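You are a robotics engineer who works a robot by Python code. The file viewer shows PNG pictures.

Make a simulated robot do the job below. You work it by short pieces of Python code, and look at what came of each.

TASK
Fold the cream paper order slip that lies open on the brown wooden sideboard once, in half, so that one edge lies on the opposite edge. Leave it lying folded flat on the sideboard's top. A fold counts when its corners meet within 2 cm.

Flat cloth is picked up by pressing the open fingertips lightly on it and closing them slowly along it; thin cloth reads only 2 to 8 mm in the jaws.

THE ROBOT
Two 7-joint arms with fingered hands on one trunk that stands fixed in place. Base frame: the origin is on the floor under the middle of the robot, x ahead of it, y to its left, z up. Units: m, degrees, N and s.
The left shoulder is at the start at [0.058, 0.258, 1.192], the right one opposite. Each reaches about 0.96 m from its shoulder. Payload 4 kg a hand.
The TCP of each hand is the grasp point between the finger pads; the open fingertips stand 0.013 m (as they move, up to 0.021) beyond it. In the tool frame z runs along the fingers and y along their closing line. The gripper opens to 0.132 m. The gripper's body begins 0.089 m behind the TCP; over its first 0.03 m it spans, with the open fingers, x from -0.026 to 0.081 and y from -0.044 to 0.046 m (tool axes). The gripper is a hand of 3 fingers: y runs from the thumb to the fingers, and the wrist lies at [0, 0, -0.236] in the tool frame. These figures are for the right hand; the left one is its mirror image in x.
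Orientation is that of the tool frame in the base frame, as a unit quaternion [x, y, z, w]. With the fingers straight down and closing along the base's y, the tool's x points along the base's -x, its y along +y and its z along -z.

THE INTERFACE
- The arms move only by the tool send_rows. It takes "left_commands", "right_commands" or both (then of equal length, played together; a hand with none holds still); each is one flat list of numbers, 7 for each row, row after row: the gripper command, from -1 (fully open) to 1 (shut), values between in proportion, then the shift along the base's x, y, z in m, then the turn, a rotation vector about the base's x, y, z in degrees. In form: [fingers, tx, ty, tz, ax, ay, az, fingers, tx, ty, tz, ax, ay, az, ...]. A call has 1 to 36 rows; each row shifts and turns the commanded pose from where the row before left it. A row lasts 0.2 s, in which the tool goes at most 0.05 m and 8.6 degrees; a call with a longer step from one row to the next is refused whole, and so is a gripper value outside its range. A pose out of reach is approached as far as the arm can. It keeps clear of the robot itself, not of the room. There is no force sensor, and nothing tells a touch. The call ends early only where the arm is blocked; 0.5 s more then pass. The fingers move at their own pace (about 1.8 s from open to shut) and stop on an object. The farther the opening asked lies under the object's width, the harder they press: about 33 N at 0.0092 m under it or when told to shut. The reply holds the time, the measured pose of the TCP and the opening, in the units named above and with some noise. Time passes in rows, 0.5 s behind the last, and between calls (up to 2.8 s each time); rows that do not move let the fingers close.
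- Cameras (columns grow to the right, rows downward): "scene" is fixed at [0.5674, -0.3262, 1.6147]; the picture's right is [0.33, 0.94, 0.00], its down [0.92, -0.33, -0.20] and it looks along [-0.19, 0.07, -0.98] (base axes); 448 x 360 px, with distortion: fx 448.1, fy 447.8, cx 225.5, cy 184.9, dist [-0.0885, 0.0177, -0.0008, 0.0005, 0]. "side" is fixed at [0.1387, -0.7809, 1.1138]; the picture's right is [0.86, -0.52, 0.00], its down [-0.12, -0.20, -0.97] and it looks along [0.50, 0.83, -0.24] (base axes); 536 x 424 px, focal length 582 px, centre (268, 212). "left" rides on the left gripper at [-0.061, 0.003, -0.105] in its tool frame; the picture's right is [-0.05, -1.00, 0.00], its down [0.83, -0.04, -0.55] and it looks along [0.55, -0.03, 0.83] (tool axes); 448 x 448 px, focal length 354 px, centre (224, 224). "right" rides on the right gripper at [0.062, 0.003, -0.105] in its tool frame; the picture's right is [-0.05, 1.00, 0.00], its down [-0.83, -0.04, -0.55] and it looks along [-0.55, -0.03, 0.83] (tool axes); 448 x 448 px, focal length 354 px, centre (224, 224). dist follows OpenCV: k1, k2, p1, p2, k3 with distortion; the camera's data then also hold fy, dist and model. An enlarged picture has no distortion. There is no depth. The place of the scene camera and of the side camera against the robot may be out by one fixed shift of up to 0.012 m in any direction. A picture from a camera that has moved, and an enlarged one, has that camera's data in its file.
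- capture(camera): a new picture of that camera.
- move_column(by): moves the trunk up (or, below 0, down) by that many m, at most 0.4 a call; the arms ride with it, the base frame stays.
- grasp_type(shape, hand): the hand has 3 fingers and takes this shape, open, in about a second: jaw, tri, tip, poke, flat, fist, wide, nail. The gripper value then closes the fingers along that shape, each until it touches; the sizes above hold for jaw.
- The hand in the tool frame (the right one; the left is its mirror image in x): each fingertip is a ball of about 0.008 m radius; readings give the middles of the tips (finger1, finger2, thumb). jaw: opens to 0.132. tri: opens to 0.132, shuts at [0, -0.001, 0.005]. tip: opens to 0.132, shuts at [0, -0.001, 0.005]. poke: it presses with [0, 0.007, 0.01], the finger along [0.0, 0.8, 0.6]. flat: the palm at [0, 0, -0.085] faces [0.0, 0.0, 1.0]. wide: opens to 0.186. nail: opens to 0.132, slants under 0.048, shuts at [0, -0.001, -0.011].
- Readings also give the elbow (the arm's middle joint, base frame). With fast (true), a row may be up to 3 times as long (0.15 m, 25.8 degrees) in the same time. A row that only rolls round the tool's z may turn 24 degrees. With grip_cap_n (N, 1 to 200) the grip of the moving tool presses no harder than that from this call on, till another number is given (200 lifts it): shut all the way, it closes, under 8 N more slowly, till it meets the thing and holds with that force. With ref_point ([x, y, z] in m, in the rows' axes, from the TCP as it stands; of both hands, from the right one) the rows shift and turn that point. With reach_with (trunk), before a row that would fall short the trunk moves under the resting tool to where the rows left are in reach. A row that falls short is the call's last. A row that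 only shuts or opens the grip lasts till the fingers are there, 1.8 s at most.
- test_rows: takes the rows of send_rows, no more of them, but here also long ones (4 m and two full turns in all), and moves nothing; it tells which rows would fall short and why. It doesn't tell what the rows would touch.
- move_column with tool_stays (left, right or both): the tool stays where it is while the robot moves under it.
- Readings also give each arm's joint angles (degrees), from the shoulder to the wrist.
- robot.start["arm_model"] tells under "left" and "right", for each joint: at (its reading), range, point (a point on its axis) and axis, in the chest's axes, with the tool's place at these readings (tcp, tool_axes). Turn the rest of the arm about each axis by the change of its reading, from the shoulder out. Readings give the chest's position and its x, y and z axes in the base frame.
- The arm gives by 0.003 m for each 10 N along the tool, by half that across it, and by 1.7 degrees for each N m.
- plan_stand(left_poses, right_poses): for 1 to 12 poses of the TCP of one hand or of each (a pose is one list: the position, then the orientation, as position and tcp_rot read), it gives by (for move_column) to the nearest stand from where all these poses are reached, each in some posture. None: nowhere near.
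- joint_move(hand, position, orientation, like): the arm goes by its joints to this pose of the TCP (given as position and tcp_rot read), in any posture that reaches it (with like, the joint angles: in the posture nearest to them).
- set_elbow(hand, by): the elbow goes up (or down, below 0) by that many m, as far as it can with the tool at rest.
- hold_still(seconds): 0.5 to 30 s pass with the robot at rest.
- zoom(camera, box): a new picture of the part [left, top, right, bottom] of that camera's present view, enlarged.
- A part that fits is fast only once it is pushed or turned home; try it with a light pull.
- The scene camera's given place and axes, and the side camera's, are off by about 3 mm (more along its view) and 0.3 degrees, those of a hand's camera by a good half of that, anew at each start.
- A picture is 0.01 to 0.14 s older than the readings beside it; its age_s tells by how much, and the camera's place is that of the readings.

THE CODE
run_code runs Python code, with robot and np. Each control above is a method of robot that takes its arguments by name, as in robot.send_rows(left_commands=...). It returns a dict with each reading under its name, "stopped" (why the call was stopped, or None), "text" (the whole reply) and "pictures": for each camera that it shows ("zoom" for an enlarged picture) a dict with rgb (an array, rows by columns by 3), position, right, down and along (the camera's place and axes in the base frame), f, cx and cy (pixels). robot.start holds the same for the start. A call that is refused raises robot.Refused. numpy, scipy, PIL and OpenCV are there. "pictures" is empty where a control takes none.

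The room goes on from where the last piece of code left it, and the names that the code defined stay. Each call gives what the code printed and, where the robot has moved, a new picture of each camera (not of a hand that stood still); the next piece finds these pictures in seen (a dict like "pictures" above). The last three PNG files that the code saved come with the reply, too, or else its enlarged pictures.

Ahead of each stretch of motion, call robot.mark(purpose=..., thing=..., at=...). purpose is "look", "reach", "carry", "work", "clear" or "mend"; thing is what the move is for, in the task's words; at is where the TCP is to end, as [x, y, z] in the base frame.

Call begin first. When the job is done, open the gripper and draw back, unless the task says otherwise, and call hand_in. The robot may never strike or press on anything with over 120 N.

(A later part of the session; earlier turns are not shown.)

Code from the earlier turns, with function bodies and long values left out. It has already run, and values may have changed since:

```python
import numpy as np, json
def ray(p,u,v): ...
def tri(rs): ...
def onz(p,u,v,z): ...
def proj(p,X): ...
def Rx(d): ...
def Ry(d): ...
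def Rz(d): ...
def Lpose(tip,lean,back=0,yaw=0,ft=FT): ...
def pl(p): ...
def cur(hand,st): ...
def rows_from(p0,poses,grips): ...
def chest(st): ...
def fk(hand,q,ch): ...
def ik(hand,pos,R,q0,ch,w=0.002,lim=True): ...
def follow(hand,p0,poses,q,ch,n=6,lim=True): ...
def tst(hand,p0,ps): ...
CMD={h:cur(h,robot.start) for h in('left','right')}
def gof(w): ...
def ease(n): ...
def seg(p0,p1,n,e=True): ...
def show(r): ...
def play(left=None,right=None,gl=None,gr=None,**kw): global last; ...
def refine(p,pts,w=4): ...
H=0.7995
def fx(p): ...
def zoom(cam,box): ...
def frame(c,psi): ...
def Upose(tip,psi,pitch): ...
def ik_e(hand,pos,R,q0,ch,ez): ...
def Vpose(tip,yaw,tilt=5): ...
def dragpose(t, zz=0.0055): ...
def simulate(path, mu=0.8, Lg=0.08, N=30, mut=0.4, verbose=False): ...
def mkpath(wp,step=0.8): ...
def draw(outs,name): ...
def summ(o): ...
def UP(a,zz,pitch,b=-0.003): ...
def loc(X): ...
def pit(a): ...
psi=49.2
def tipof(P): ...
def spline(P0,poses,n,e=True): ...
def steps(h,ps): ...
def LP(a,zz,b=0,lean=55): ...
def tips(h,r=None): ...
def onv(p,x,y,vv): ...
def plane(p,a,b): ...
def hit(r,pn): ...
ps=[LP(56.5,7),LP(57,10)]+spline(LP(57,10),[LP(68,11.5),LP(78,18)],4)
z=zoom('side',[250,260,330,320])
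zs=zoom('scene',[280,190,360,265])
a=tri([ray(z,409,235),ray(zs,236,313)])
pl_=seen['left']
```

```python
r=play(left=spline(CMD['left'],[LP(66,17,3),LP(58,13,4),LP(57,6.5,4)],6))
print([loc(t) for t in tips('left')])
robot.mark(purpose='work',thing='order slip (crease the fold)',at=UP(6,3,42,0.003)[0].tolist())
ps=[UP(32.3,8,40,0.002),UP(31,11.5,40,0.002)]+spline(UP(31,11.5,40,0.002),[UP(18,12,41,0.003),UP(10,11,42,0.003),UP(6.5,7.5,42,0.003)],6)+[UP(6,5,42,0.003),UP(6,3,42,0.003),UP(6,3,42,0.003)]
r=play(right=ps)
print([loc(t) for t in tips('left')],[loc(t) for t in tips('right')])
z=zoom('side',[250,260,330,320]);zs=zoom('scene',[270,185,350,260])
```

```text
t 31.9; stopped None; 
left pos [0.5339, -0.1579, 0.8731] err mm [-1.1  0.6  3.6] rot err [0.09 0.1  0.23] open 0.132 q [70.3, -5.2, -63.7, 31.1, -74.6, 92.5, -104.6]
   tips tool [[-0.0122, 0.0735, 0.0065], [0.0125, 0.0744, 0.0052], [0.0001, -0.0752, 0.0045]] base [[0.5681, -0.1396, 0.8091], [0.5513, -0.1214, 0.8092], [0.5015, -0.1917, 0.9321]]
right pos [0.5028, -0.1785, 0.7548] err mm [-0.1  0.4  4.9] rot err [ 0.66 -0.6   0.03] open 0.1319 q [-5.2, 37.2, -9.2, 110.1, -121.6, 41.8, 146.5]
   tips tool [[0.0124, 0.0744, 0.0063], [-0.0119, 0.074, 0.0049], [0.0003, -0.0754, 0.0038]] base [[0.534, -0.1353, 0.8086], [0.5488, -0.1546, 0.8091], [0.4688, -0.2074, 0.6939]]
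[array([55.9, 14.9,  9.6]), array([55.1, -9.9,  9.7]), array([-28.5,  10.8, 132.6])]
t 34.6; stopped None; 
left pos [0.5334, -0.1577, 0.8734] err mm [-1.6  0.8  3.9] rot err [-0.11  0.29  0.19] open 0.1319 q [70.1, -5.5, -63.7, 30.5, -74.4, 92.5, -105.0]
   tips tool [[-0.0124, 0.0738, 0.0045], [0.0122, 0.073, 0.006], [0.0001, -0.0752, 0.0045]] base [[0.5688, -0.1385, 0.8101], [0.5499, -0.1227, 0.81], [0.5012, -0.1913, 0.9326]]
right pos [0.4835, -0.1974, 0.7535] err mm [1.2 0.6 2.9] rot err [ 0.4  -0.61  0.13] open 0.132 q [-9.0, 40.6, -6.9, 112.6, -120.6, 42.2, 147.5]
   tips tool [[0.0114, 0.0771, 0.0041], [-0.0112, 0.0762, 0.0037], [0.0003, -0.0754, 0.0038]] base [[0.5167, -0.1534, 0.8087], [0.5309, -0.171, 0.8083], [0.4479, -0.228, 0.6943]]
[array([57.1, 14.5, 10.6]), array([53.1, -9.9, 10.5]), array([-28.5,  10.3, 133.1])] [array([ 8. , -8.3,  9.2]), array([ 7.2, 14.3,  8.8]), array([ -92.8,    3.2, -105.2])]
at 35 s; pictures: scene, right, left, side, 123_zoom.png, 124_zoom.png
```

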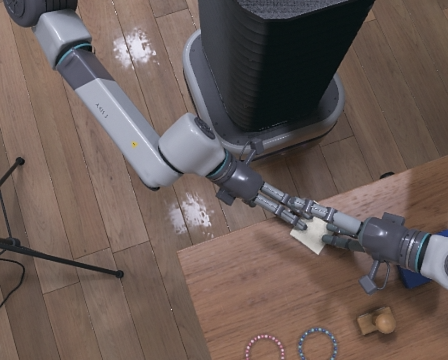

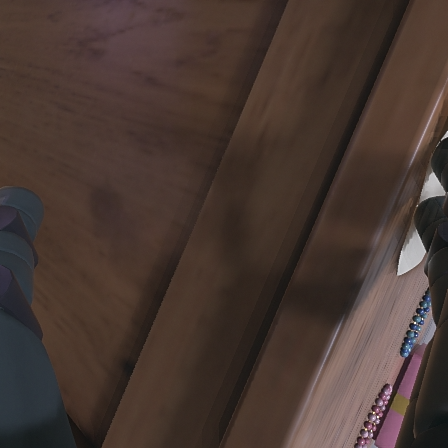

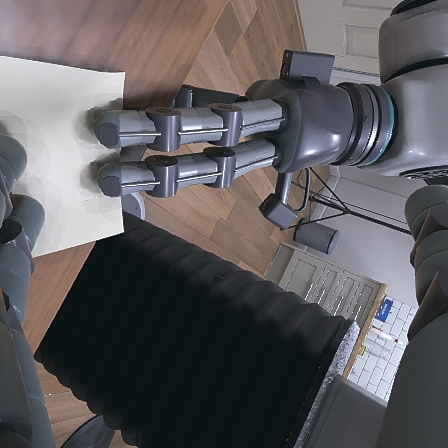

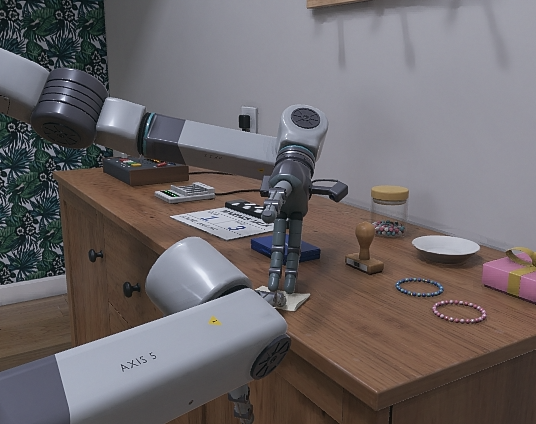

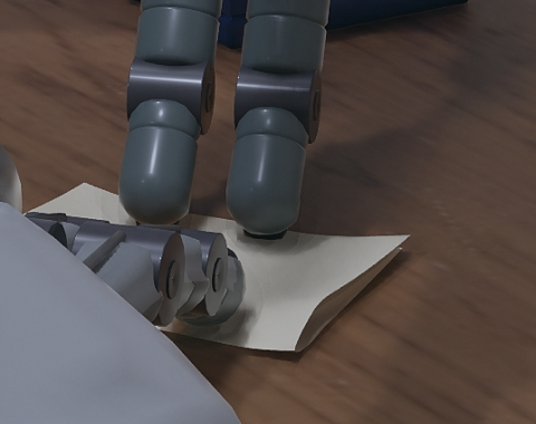

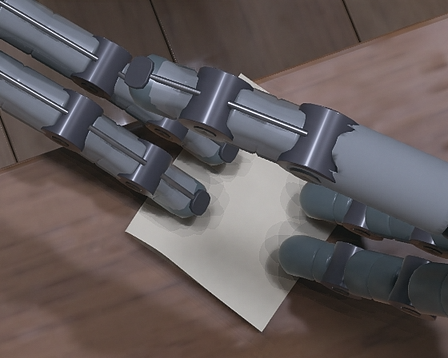

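```python
zz_=zoom('side',[275,280,320,316])
zl=zoom('left',[60,50,190,260])
print('crease far',loc(onz(zs,124,231,H+0.001)),'flap far',loc(tri([ray(z,410,235),ray(zs,263,331)])[0]),'bottom far',loc(onz(z,403,249,H)))
pl_=seen['left'];print(loc(onz(pl_,125,72,H+0.001)),loc(onz(pl_,123,233,H+0.001)))
```

```text
crease far [-2.7 35.7  1. ] flap far [60.1 43.9  4. ] bottom far [61.7 42.7  0. ]
[-7.3 36.7  1. ] [ -2.7 -45.    1. ]
at 35 s; pictures: 126_zoom.png, 127_zoom.png
```

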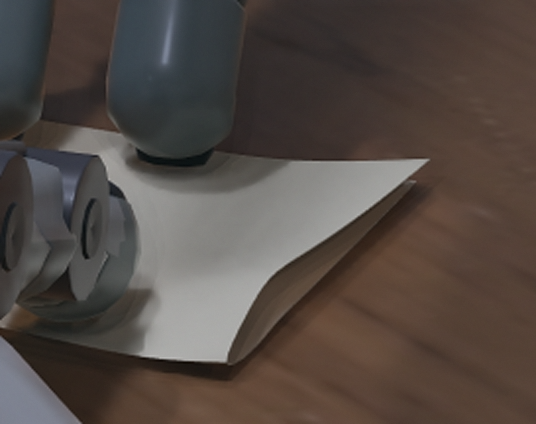

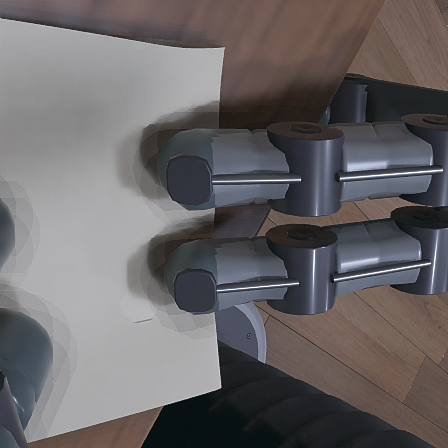

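```python
robot.mark(purpose='clear',thing='order slip (let go of its edge)',at=LP(85,45,0)[0].tolist())
r=play(left=[LP(57,11,4)]+spline(LP(57,11,4),[LP(62,22,3),LP(85,45,0)],5))
print([loc(t) for t in tips('left')],[loc(t) for t in tips('right')])
z=zoom('side',[250,265,325,320]);zs=zoom('scene',[270,185,350,260])
```

```text
t 36.3; stopped None; 
left pos [0.5531, -0.136, 0.9113] err mm [-0.5  1.1  3.3] rot err [-0.11  0.29  0.19] open 0.1319 q [73.5, -3.8, -62.5, 30.5, -73.2, 96.1, -103.9]
   tips tool [[-0.0124, 0.0738, 0.0045], [0.0122, 0.0751, 0.0047], [0.0001, -0.0752, 0.0045]] base [[0.5885, -0.1168, 0.848], [0.5711, -0.0994, 0.8469], [0.5209, -0.1696, 0.9705]]
right pos [0.4842, -0.1984, 0.7554] err mm [ 1.9 -0.4  4.8] rot err [ 0.75 -0.83 -0.03] open 0.1319 q [-9.2, 40.6, -6.7, 112.7, -120.2, 41.8, 147.2]
   tips tool [[0.0116, 0.0734, 0.0042], [-0.012, 0.0745, 0.0048], [0.0003, -0.0754, 0.0038]] base [[0.5154, -0.1562, 0.8082], [0.5317, -0.1733, 0.8086], [0.4488, -0.2285, 0.6959]]
[array([86.2, 10.9, 48.5]), array([ 84.5, -13.6,  47.4]), array([  0.6,   6.7, 171. ])] [array([ 5.2, -7. ,  8.7]), array([ 6.4, 16.6,  9.1]), array([ -92.5,    4.2, -103.6])]
at 36 s; pictures: scene, left, side, 129_zoom.png, 130_zoom.png
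```

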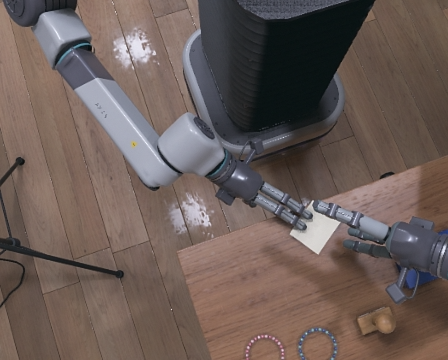

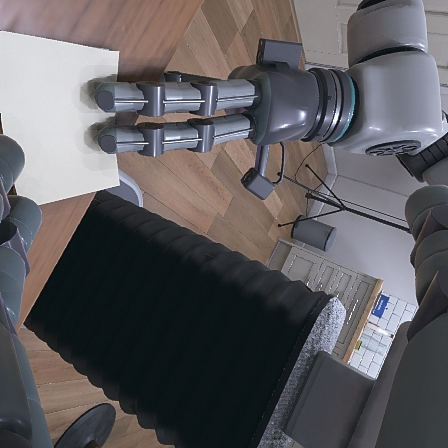

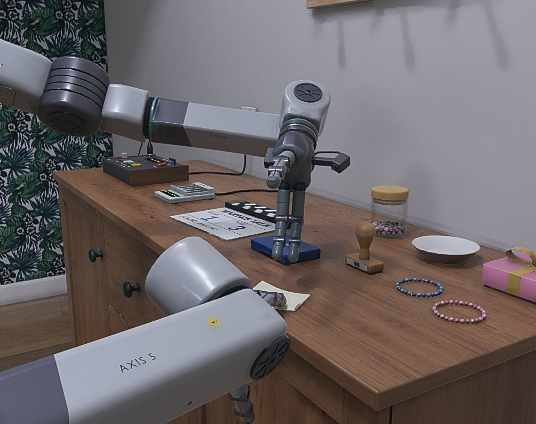

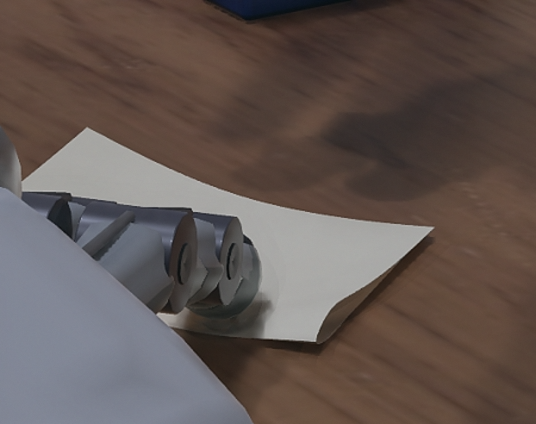

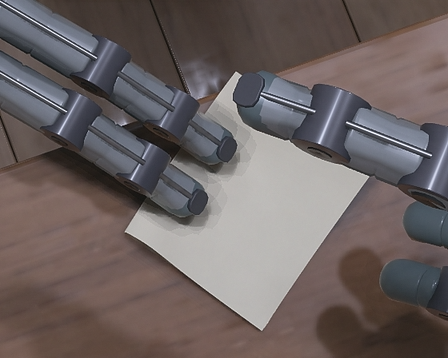

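```python
pl_=seen['left']
ff=tri([ray(z,435,227),ray(zs,262,331)]);print('flap far',loc(ff[0]),ff[1])
print('flap near',loc(hit(ray(z,86,127),plane(zs,(262,331),(369,176)))))
cf=tri([ray(z,317,344),ray(zs,124,231),ray(pl_,119,50.5)]);print('crease far',loc(cf[0]),cf[1],loc(onz(zs,124,231,H+.001)))
cn=tri([ray(zs,237,71),ray(pl_,118.5,185.5)]);print('crease near',loc(cn[0]),cn[1],loc(onz(zs,237,71,H+.001)),onz(zs,237,71,H+.001))
print([proj(zs,t) for t in tips('right')[:2]],[proj(pl_,t) for t in tips('right')[:2]])
ps=[UP(6,6,42,0.003),UP(6,6,42,0.048),UP(4,6,50,0.070),UP(4,6,50,0.020)]
print(tst('right',CMD['right'],ps),[p[0]+p[1].apply([0,-0.075,0.004]) for p in ps])
```

```text
flap far [60.  43.7  2.2] [np.float64(0.000425074868285073), np.float64(0.0004250748682852173)]
flap near [ 67.4 -30.4  11.8]
crease far [-3.3 37.   3.2] [np.float64(0.000884959003856303), np.float64(0.001046944450080008), np.float64(0.000564035559325479)] [-2.7 35.7  1. ]
crease near [  5.2 -37.9   9.1] [np.float64(0.0005383987862212305), np.float64(0.000538398786221172)] [  6.1 -40.4   1. ] [ 0.4943 -0.1303  0.8005]
[array([198.2103, 141.5457]), array([172.0673, 196.8006])] [array([115.852 , 136.7052]), array([112.8581,  93.9471])]
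every row is in reach [array([ 0.4466, -0.2289,  0.6952]), array([ 0.476 , -0.2629,  0.6952]), array([ 0.4779, -0.2903,  0.7102]), array([ 0.4453, -0.2524,  0.7102])]
at 36 s; pictures: scene, side
```

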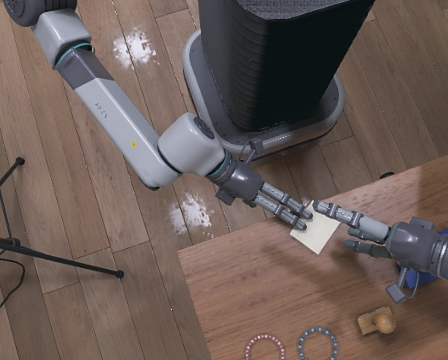

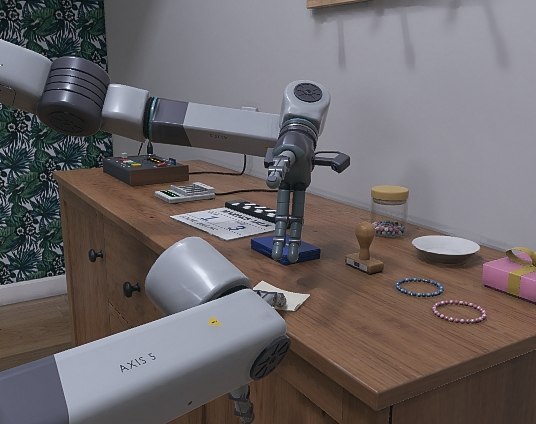

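```python
e=UP(0.5,6,42,0.053)
robot.mark(purpose='carry',thing='folded order slip (slide it fully onto the top)',at=e[0].tolist())
r=play(right=[UP(6,6,42,0.003)]+spline(UP(6,6,42,0.003),[e],8))
print([loc(t) for t in tips('right')])
z=zoom('side',[280,270,355,330]);zs=zoom('scene',[255,205,335,280])
```

```text
t 38.6; stopped None; 
left pos [0.5533, -0.1362, 0.911] err mm [-0.3  0.9  3. ] rot err [-0.11  0.29  0.19] open 0.1319 q [73.5, -3.8, -62.5, 30.5, -73.2, 96.1, -103.9]
   tips tool [[-0.0124, 0.0738, 0.0045], [0.0122, 0.0751, 0.0047], [0.0001, -0.0752, 0.0045]] base [[0.5887, -0.117, 0.8477], [0.5713, -0.0996, 0.8466], [0.5211, -0.1698, 0.9702]]
right pos [0.5101, -0.2386, 0.756] err mm [-0.7  0.9  2.4] rot err [ 0.46 -0.47  0.08] open 0.1316 q [-6.6, 42.6, -4.9, 107.0, -112.0, 42.8, 140.3]
   tips tool [[0.0116, 0.0734, 0.0042], [-0.012, 0.0745, 0.0048], [0.0003, -0.0754, 0.0038]] base [[0.5416, -0.1961, 0.8083], [0.5579, -0.2131, 0.8088], [0.4744, -0.2691, 0.6969]]
[array([-1.1, 40.3,  8.8]), array([ 0.2, 63.8,  9.3]), array([ -99.6,   51.6, -102.6])]
at 39 s; pictures: scene, right, side, 135_zoom.png, 136_zoom.png
```

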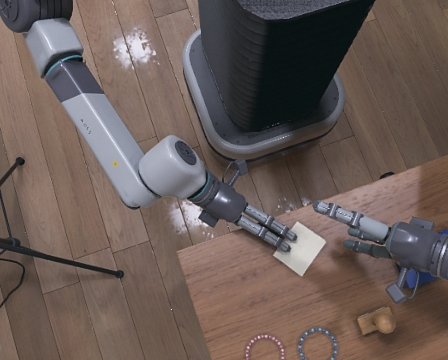

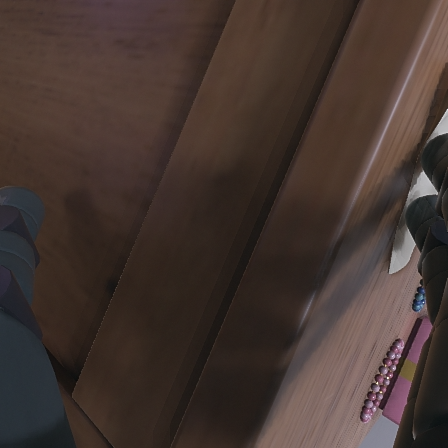

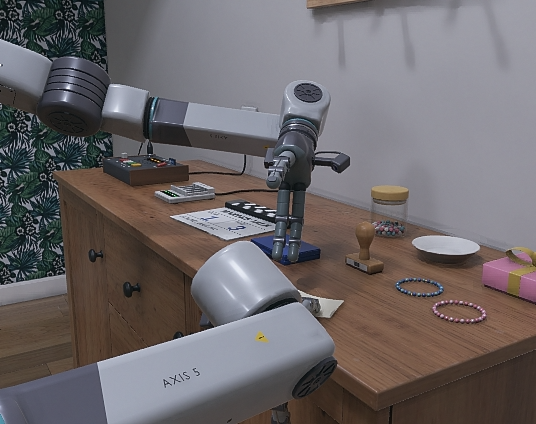

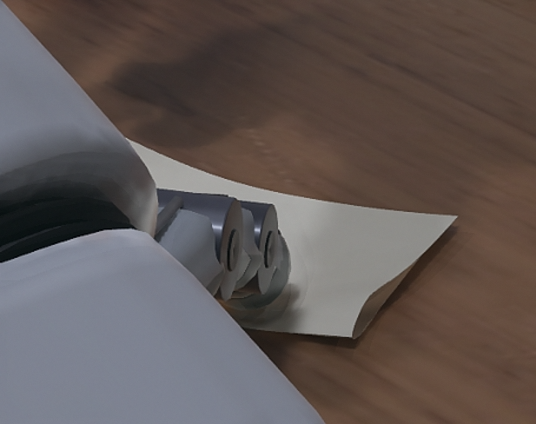

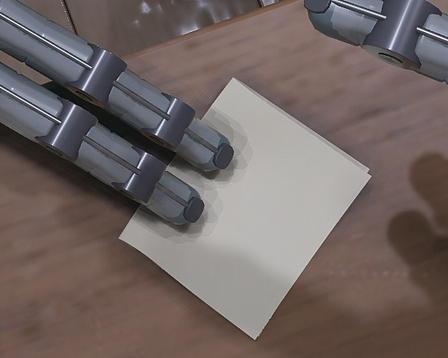

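```python
cN=onz(zs,234,77,H+0.006);cF=tri([ray(z,354,339),ray(zs,119,238)])[0];print(loc(cN),loc(cF),cN,cF)
print('far flap',loc(tri([ray(z,459,216),ray(zs,257,340)])[0]))
vv=(cF-cN)[:2];psi_old=psi;psi=float(np.degrees(np.arctan2(-vv[1],vv[0])));cc=(cN+cF)/2
W,u,v=frame(cc[:2],psi);print(psi,cc,[loc(t) for t in tips('right')],loc(tipof(CMD['right'])))
P=CMD['right'];up=(P[0]+[0,0,0.006],P[1])
ps=[up]+spline(up,[UP(7,20,45,-0.008),UP(5,19,46,-0.020),UP(4.5,9,46,-0.021)],6)+[UP(4.5,5,46,-0.021),UP(4.5,3,46,-0.021),UP(4.5,3,46,-0.021)]
print(tst('right',CMD['right'],ps),steps('right',ps))
robot.mark(purpose='work',thing='order slip (press the crease, near part)',at=ps[-1][0].tolist())
r=play(right=ps)
print([loc(t) for t in tips('right')])
z=zoom('side',[280,270,355,330]);zs=zoom('scene',[255,205,335,280])
```

```text
[-0.8  9.4  6. ] [-9.5 84.9  2.1] [ 0.5216 -0.1725  0.8055] [ 0.5644 -0.2354  0.8016]
far flap [53.2 92.3  2.1]
55.75633569203543 [ 0.543  -0.204   0.8035] [array([ 3.3, -7.3,  8.8]), array([ 7.2, 16. ,  9.3]), array([ -93.3,   15.2, -102.6])] [6.3 5.2 6. ]
every row is in reach (np.float64(0.010274088413965323), np.float64(2.8325638746502984))
t 41.1; stopped None; 
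left pos [0.5532, -0.1363, 0.911] err mm [-0.4  0.8  3. ] rot err [-0.11  0.29  0.19] open 0.1319 q [73.5, -3.8, -62.5, 30.6, -73.2, 96.1, -103.9]
   tips tool [[-0.0124, 0.0738, 0.0045], [0.0122, 0.0751, 0.0047], [0.0001, -0.0752, 0.0045]] base [[0.5886, -0.1171, 0.8477], [0.5712, -0.0997, 0.8466], [0.521, -0.1699, 0.9702]]
right pos [0.4897, -0.2166, 0.7569] err mm [ 1.7 -0.6  2.5] rot err [ 0.71 -0.67  0.11] open 0.1325 q [-10.0, 33.6, -0.6, 115.6, -130.6, 51.3, 154.2]
   tips tool [[0.0118, 0.0762, 0.0042], [-0.0123, 0.0758, 0.0033], [0.0003, -0.0754, 0.0038]] base [[0.5301, -0.1749, 0.8078], [0.543, -0.1953, 0.8081], [0.4476, -0.2448, 0.7009]]
[array([  5.7, -31.3,   8.3]), array([ 4.9, -7.2,  8.6]), array([-101.8,  -20. ,  -98.6])]
at 41 s; pictures: scene, right, side, 140_zoom.png, 141_zoom.png
```

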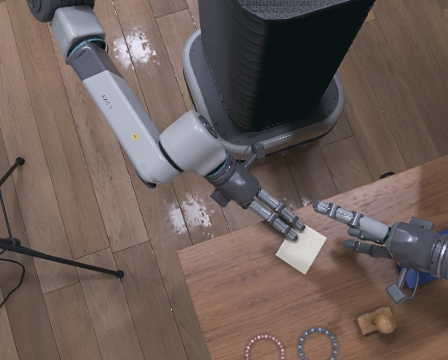

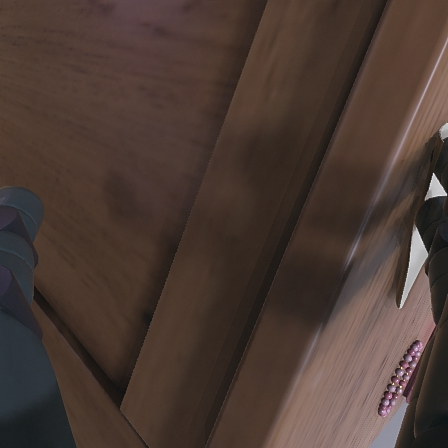

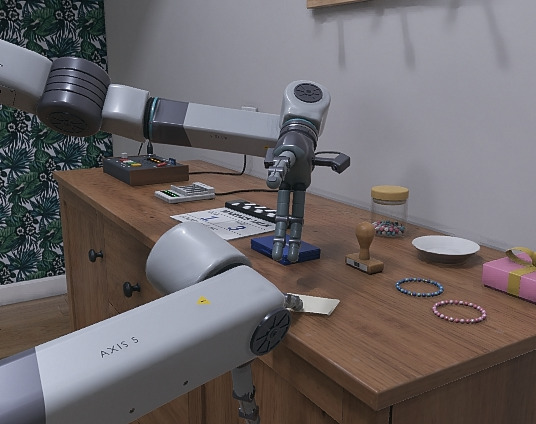

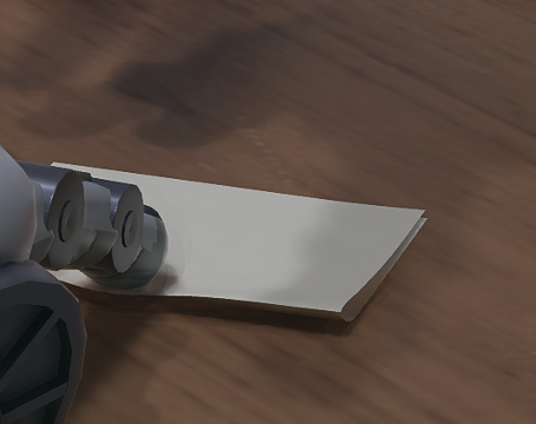

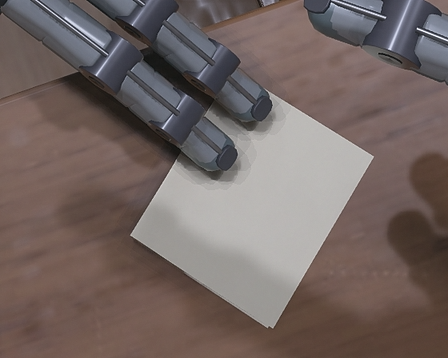

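```python
cF=tri([ray(z,345,318),ray(zs,130,237)]);print(loc(cF[0]),cF[1]);cF=cF[0]
cM=onz(zs,179,152,H+0.002);print(loc(cM))
print('far corners',loc(tri([ray(z,425,210),ray(zs,272,328)])[0]),loc(tri([ray(z,427,218),ray(zs,268,328)])[0]),'near',loc(onz(zs,374,156,H+0.002)))
fl=onz(zs,272,328,H+0.004);nl=onz(zs,374,156,H+0.002)
vv=(fl-nl)[:2];psi=float(np.degrees(np.arctan2(-vv[1],vv[0])))
vdir=np.array([np.cos(np.radians(psi)),-np.sin(np.radians(psi)),0])
cc=cF-0.038*vdir;W,u,v=frame(cc[:2],psi);print(psi,cc,[loc(t) for t in tips('right')],loc(cM),loc(fl),loc(nl))
P=CMD['right'];up=(P[0]+[0,0,0.008],P[1])
ps=[up]+spline(up,[UP(6,21,47,-0.008),UP(5,20,48,0.016),UP(4.5,9,48,0.020)],7)+[UP(4.5,5,48,0.020),UP(4.5,3,48,0.020),UP(4.5,3,48,0.020)]
print(tst('right',CMD['right'],ps),steps('right',ps),ps[-1][0]+ps[-1][1].apply([0,-0.075,0.004]))
```

```text
[ 3.  35.4  4.5] [np.float64(0.000735634562782729), np.float64(0.0007356345627827345)]
[-0.4 -2.8  2. ]
far corners [65.2 30.9  1.3] [64.2 31.7  0.2] near [ 60.2 -45.4   2. ]
52.33347849634972 [ 0.5421 -0.2015  0.804 ] [array([  6.8, -28.4,   8.3]), array([ 4.4, -4.4,  8.6]), array([-101.3,  -23.5,  -98.6])] [-1.1 -0.3  2. ] [62.  37.1  4. ] [ 62.  -39.3   2. ]
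every row is in reach (np.float64(0.01086725095092681), np.float64(1.4895011576341912)) [ 0.4697 -0.2827  0.7033]
at 41 s; pictures: scene, side
```

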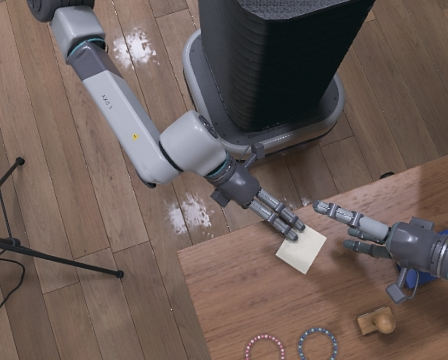

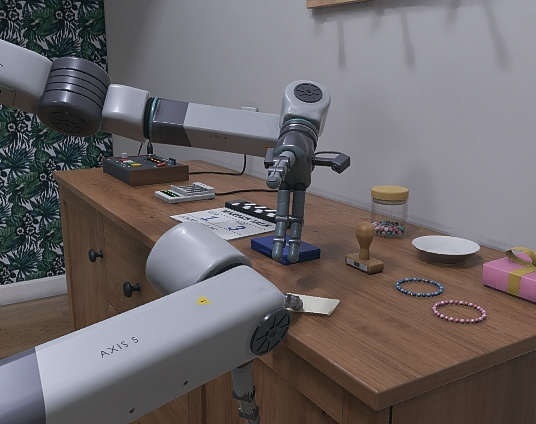

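```python
robot.mark(purpose='work',thing='order slip (press the crease, far part)',at=UP(4.5,3,48,0.020)[0].tolist())
r=play(right=[up]+spline(up,[UP(6,22,47,-0.008),UP(5,22,48,0.018)],5))
print([loc(t) for t in tips('right')])
z=zoom('side',[280,270,355,330]);zs=zoom('scene',[255,205,335,280]);zr=zoom('right',[330,40,448,330])
```

```text
t 42.7; stopped None; 
left pos [0.5535, -0.1364, 0.9108] err mm [-0.1  0.7  2.8] rot err [-0.11  0.29  0.19] open 0.1319 q [73.5, -3.7, -62.5, 30.9, -73.2, 96.0, -103.7]
   tips tool [[-0.0124, 0.0738, 0.0045], [0.0122, 0.0751, 0.0047], [0.0001, -0.0752, 0.0045]] base [[0.5889, -0.1172, 0.8475], [0.5715, -0.0998, 0.8464], [0.5213, -0.17, 0.97]]
right pos [0.5123, -0.2482, 0.7745] err mm [ 1.4  0.2 -0.9] rot err [ 0.07 -0.18  0.06] open 0.1317 q [-4.5, 37.5, 1.0, 111.7, -123.3, 57.2, 149.4]
   tips tool [[0.0122, 0.0741, 0.0056], [-0.012, 0.0737, 0.0049], [0.0003, -0.0754, 0.0038]] base [[0.5512, -0.2026, 0.8201], [0.5654, -0.2222, 0.8204], [0.47, -0.2806, 0.7211]]
[array([ 6.5,  6.4, 20.6]), array([ 5.8, 30.6, 20.9]), array([-105.4,   18.6,  -78.4])]
at 43 s; pictures: scene, right, side, 146_zoom.png, 147_zoom.png, 148_zoom.png
```

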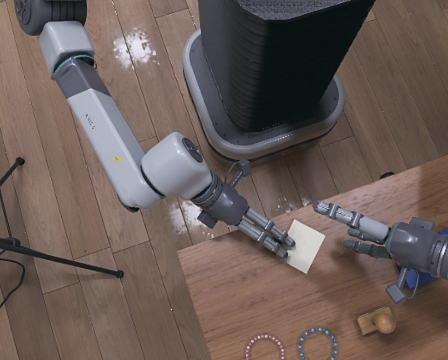

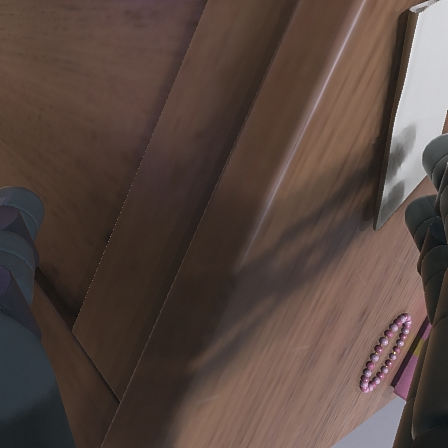

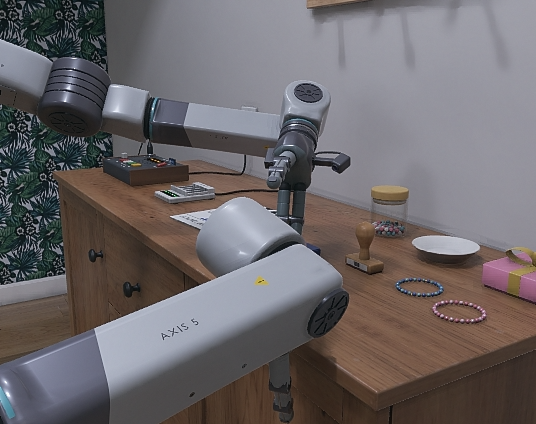

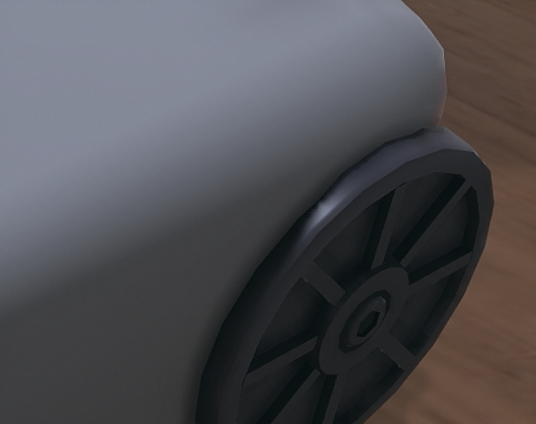

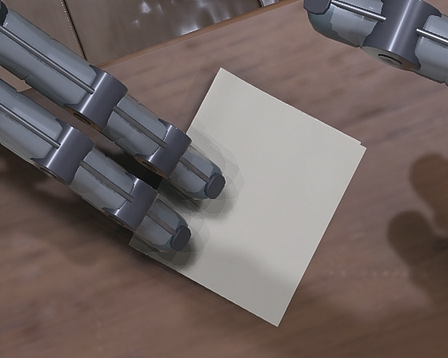

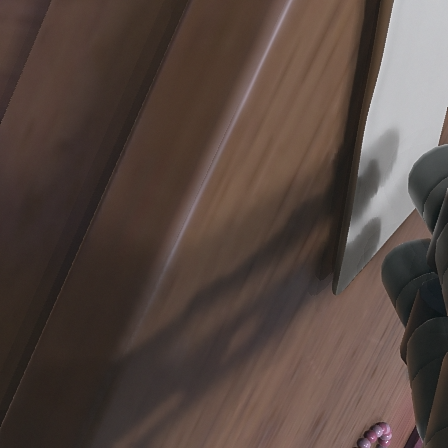

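```python
cN=onz(zs,221,67,H+0.002);cF=onz(zs,129,245,H+0.002);print(loc(cN),loc(cF),cN,cF)
vv=(cF-cN)[:2];psi=float(np.degrees(np.arctan2(-vv[1],vv[0])));cc=(cN+cF)/2
W,u,v=frame(cc[:2],psi);print(psi,[loc(t) for t in tips('right')])
ps=spline(CMD['right'],[UP(3.5,9,48,0.019)],3)+[UP(3.5,5,48,0.019),UP(3.5,3,48,0.019),UP(3.5,3,48,0.019)]
r=play(right=ps)
print([loc(t) for t in tips('right')])
zs=zoom('scene',[255,205,335,280])
```

```text
[ -4.5 -36.8   2. ] [ 1.3 39.8  2. ] [ 0.5161 -0.1751  0.8015] [ 0.5674 -0.2322  0.8015]
48.07007247704903 [array([ 7.7,  5.6, 20.6]), array([ 5.2, 29.6, 20.9]), array([-104.8,    9.3,  -78.4])]
t 44.4; stopped None; 
left pos [0.5533, -0.1362, 0.9109] err mm [-0.3  0.9  2.9] rot err [-0.11  0.29  0.19] open 0.1319 q [73.5, -3.7, -62.5, 30.7, -73.2, 96.1, -103.8]
   tips tool [[-0.0124, 0.0738, 0.0045], [0.0122, 0.0751, 0.0047], [0.0001, -0.0752, 0.0045]] base [[0.5887, -0.117, 0.8476], [0.5713, -0.0996, 0.8465], [0.5211, -0.1698, 0.9701]]
right pos [0.5147, -0.2545, 0.76] err mm [ 1.1 -0.1  3.6] rot err [ 0.54 -0.56 -0.21] open 0.1318 q [-3.9, 37.9, -0.1, 107.1, -117.9, 55.6, 141.0]
   tips tool [[0.0124, 0.0762, 0.0038], [-0.0119, 0.0771, 0.0038], [0.0003, -0.0754, 0.0038]] base [[0.5501, -0.2063, 0.809], [0.5668, -0.224, 0.8096], [0.4751, -0.2894, 0.706]]
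[array([4.5, 7.6, 9.5]), array([ 5. , 31.9, 10.1]), array([-106.9,   19.3,  -93.5])]
at 44 s; pictures: scene, right, side, 151_zoom.png
```

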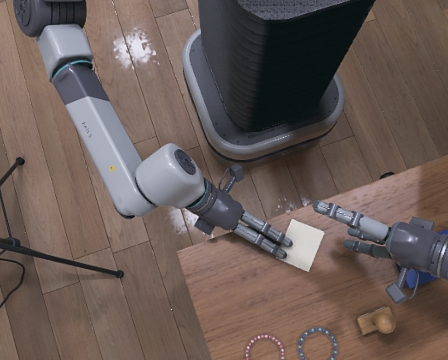

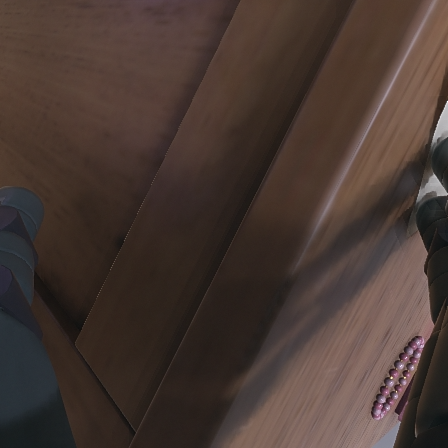

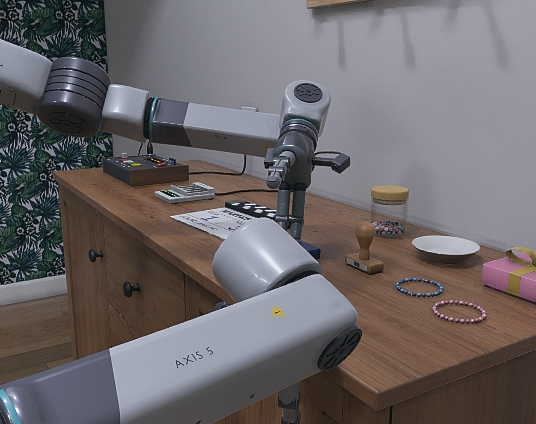

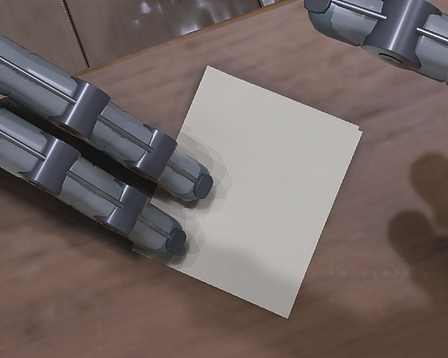

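```python
P=CMD['right'];u1=(P[0]+[0,0,0.006],P[1]);u2=(P[0]+[0,0,0.016],P[1])
endR=Upose(np.array([0.425,-0.255,0.845]),50,20)
rps=[u1,u2]+spline(u2,[UP(-25,42,42,0.010),endR],8)
endL=Lpose(np.array([0.575,-0.02,0.93]),45,yaw=-35)
lps=spline(CMD['left'],[endL],10)
print(tst('right',CMD['right'],rps),tst('left',CMD['left'],lps),steps('right',rps),steps('left',lps))
robot.mark(purpose='clear',thing='folded order slip',at=endR[0].tolist())
r=play(right=rps,left=lps)
z=zoom('side',[270,275,345,335]);zs=zoom('scene',[255,205,335,280])
```

```text
every row is in reach every row is in reach (np.float64(0.018006549495660926), np.float64(4.5357627445272355)) (np.float64(0.013599893377274725), np.float64(1.6673006721747092))
t 47.0; stopped None; 
left pos [0.546, -0.0604, 0.9896] err mm [-0.9 -0.2  3.7] rot err [-0.4   0.31  0.16] open 0.1319 q [74.3, 15.9, -59.8, 63.8, -75.9, 92.9, -80.7]
   tips tool [[-0.0124, 0.0738, 0.0045], [0.0122, 0.0751, 0.0047], [0.0001, -0.0752, 0.0045]] base [[0.5839, -0.0277, 0.9338], [0.5641, -0.013, 0.9327], [0.514, -0.1062, 1.0401]]
right pos [0.4021, -0.2738, 0.7764] err mm [-0.   0.4 -0.5] rot err [-0.17  0.15 -0.22] open 0.1316 q [-33.7, 17.7, 15.2, 111.5, -77.8, 44.6, 86.3]
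   tips tool [[0.0123, 0.0735, 0.0043], [-0.0121, 0.0742, 0.0052], [0.0003, -0.0754, 0.0038]] base [[0.4168, -0.2455, 0.8439], [0.4333, -0.2635, 0.8442], [0.3846, -0.288, 0.7043]]
at 47 s; pictures: scene, right, left, side, 156_zoom.png, 157_zoom.png
```

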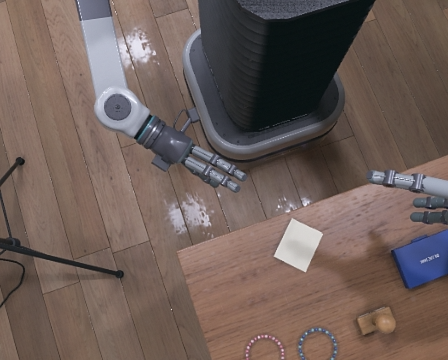

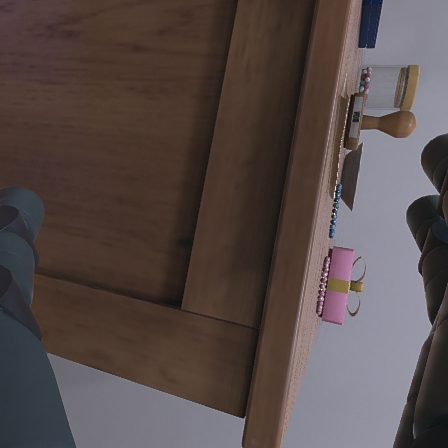

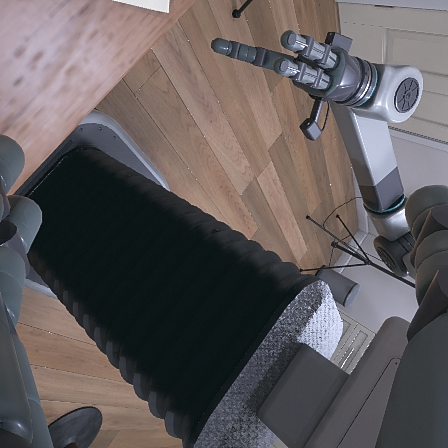

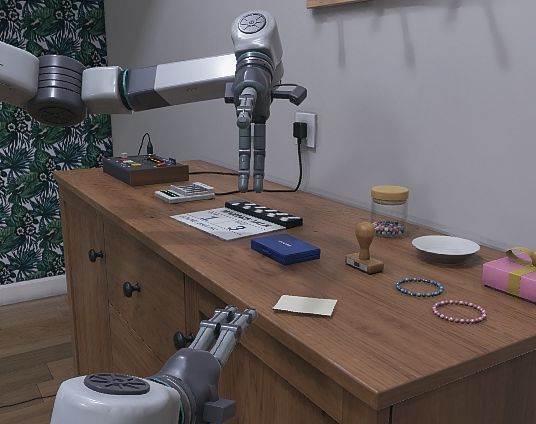

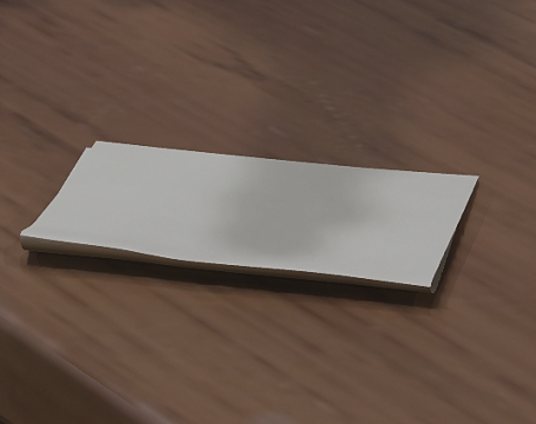

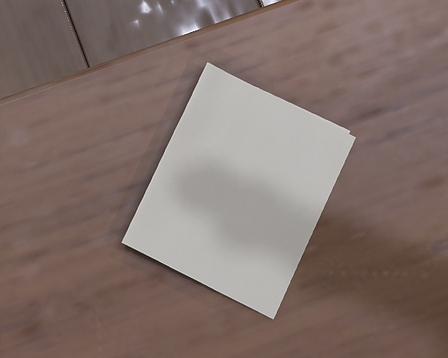

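```python
pts=dict(crease_near=((22,236),(208,62)),crease_far=((432,289),(121,242)),flap_far=((479,176),(274,319)),flap_near=((97,141),(356,137)),bottom_near=((86,148),(350,130)))
X={}
for k,(a,b) in pts.items():
    x,e=tri([ray(z,*a),ray(zs,*b)]);X[k]=x;print(k,x,'height mm',round((x[2]-H)*1000,1),np.round(e,4))
print('near corners apart mm',np.linalg.norm(X['flap_near']-X['bottom_near'])*1000,'size',np.linalg.norm(X['flap_far']-X['crease_far']),np.linalg.norm(X['flap_near']-X['crease_near']),np.linalg.norm(X['flap_far']-X['flap_near']))
r=robot.hold_still(seconds=3)
zs2=zoom('scene',[255,205,335,280]);z2_=zoom('side',[305,285,345,325]);zr=zoom('right',[295,70,385,210])
print(refine(zs,[(208,62),(121,242),(274,319)],5),refine(zs2,[(208,62),(121,242),(274,319)],5))
```

```text
crease_near [ 0.5135 -0.1803  0.8058] height mm 6.3 [0.0008 0.0008]
crease_far [ 0.566  -0.2355  0.8041] height mm 4.6 [0.0008 0.0008]
flap_far [ 0.6116 -0.1909  0.8005] height mm 1.0 [0.0005 0.0005]
flap_near [ 0.5586 -0.1363  0.8001] height mm 0.6 [0.0005 0.0005]
bottom_near [ 0.5553 -0.1373  0.7996] height mm 0.1 [0.0005 0.0005]
near corners apart mm 3.4475141733382837 size 0.06384075606517646 0.06324854170997725 0.07615306071091602
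[[207.2955  61.4601]
 [120.8282 241.748 ]
 [272.4565 319.0752]] [[207.2972  61.4744]
 [120.8294 241.7404]
 [272.4585 319.0801]]
at 50 s; pictures: scene, side, 160_zoom.png, 161_zoom.png, 162_zoom.png
```

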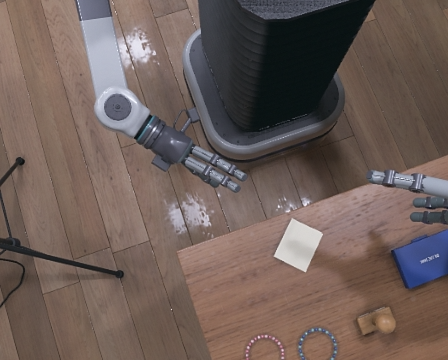

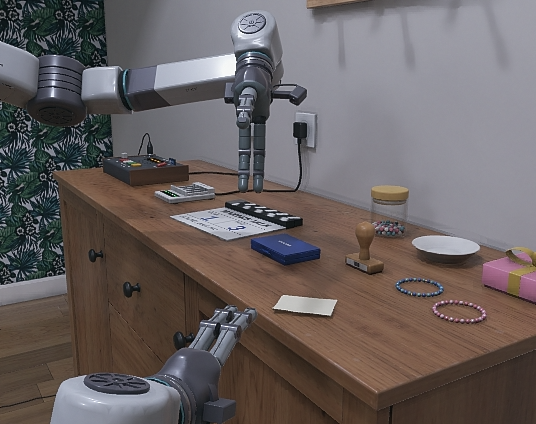

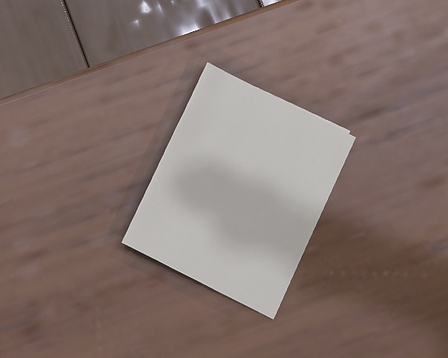

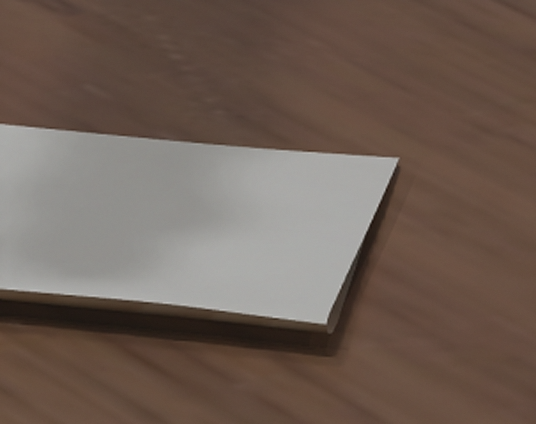

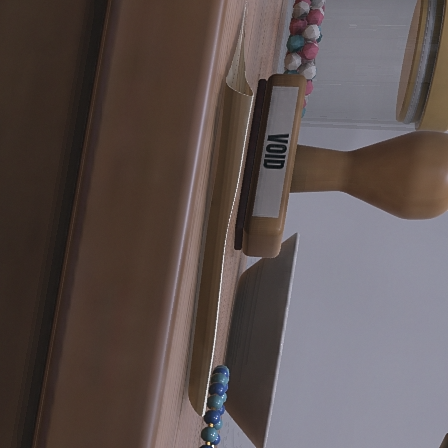

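Request:
hand_in()

```text
Handed in.
```

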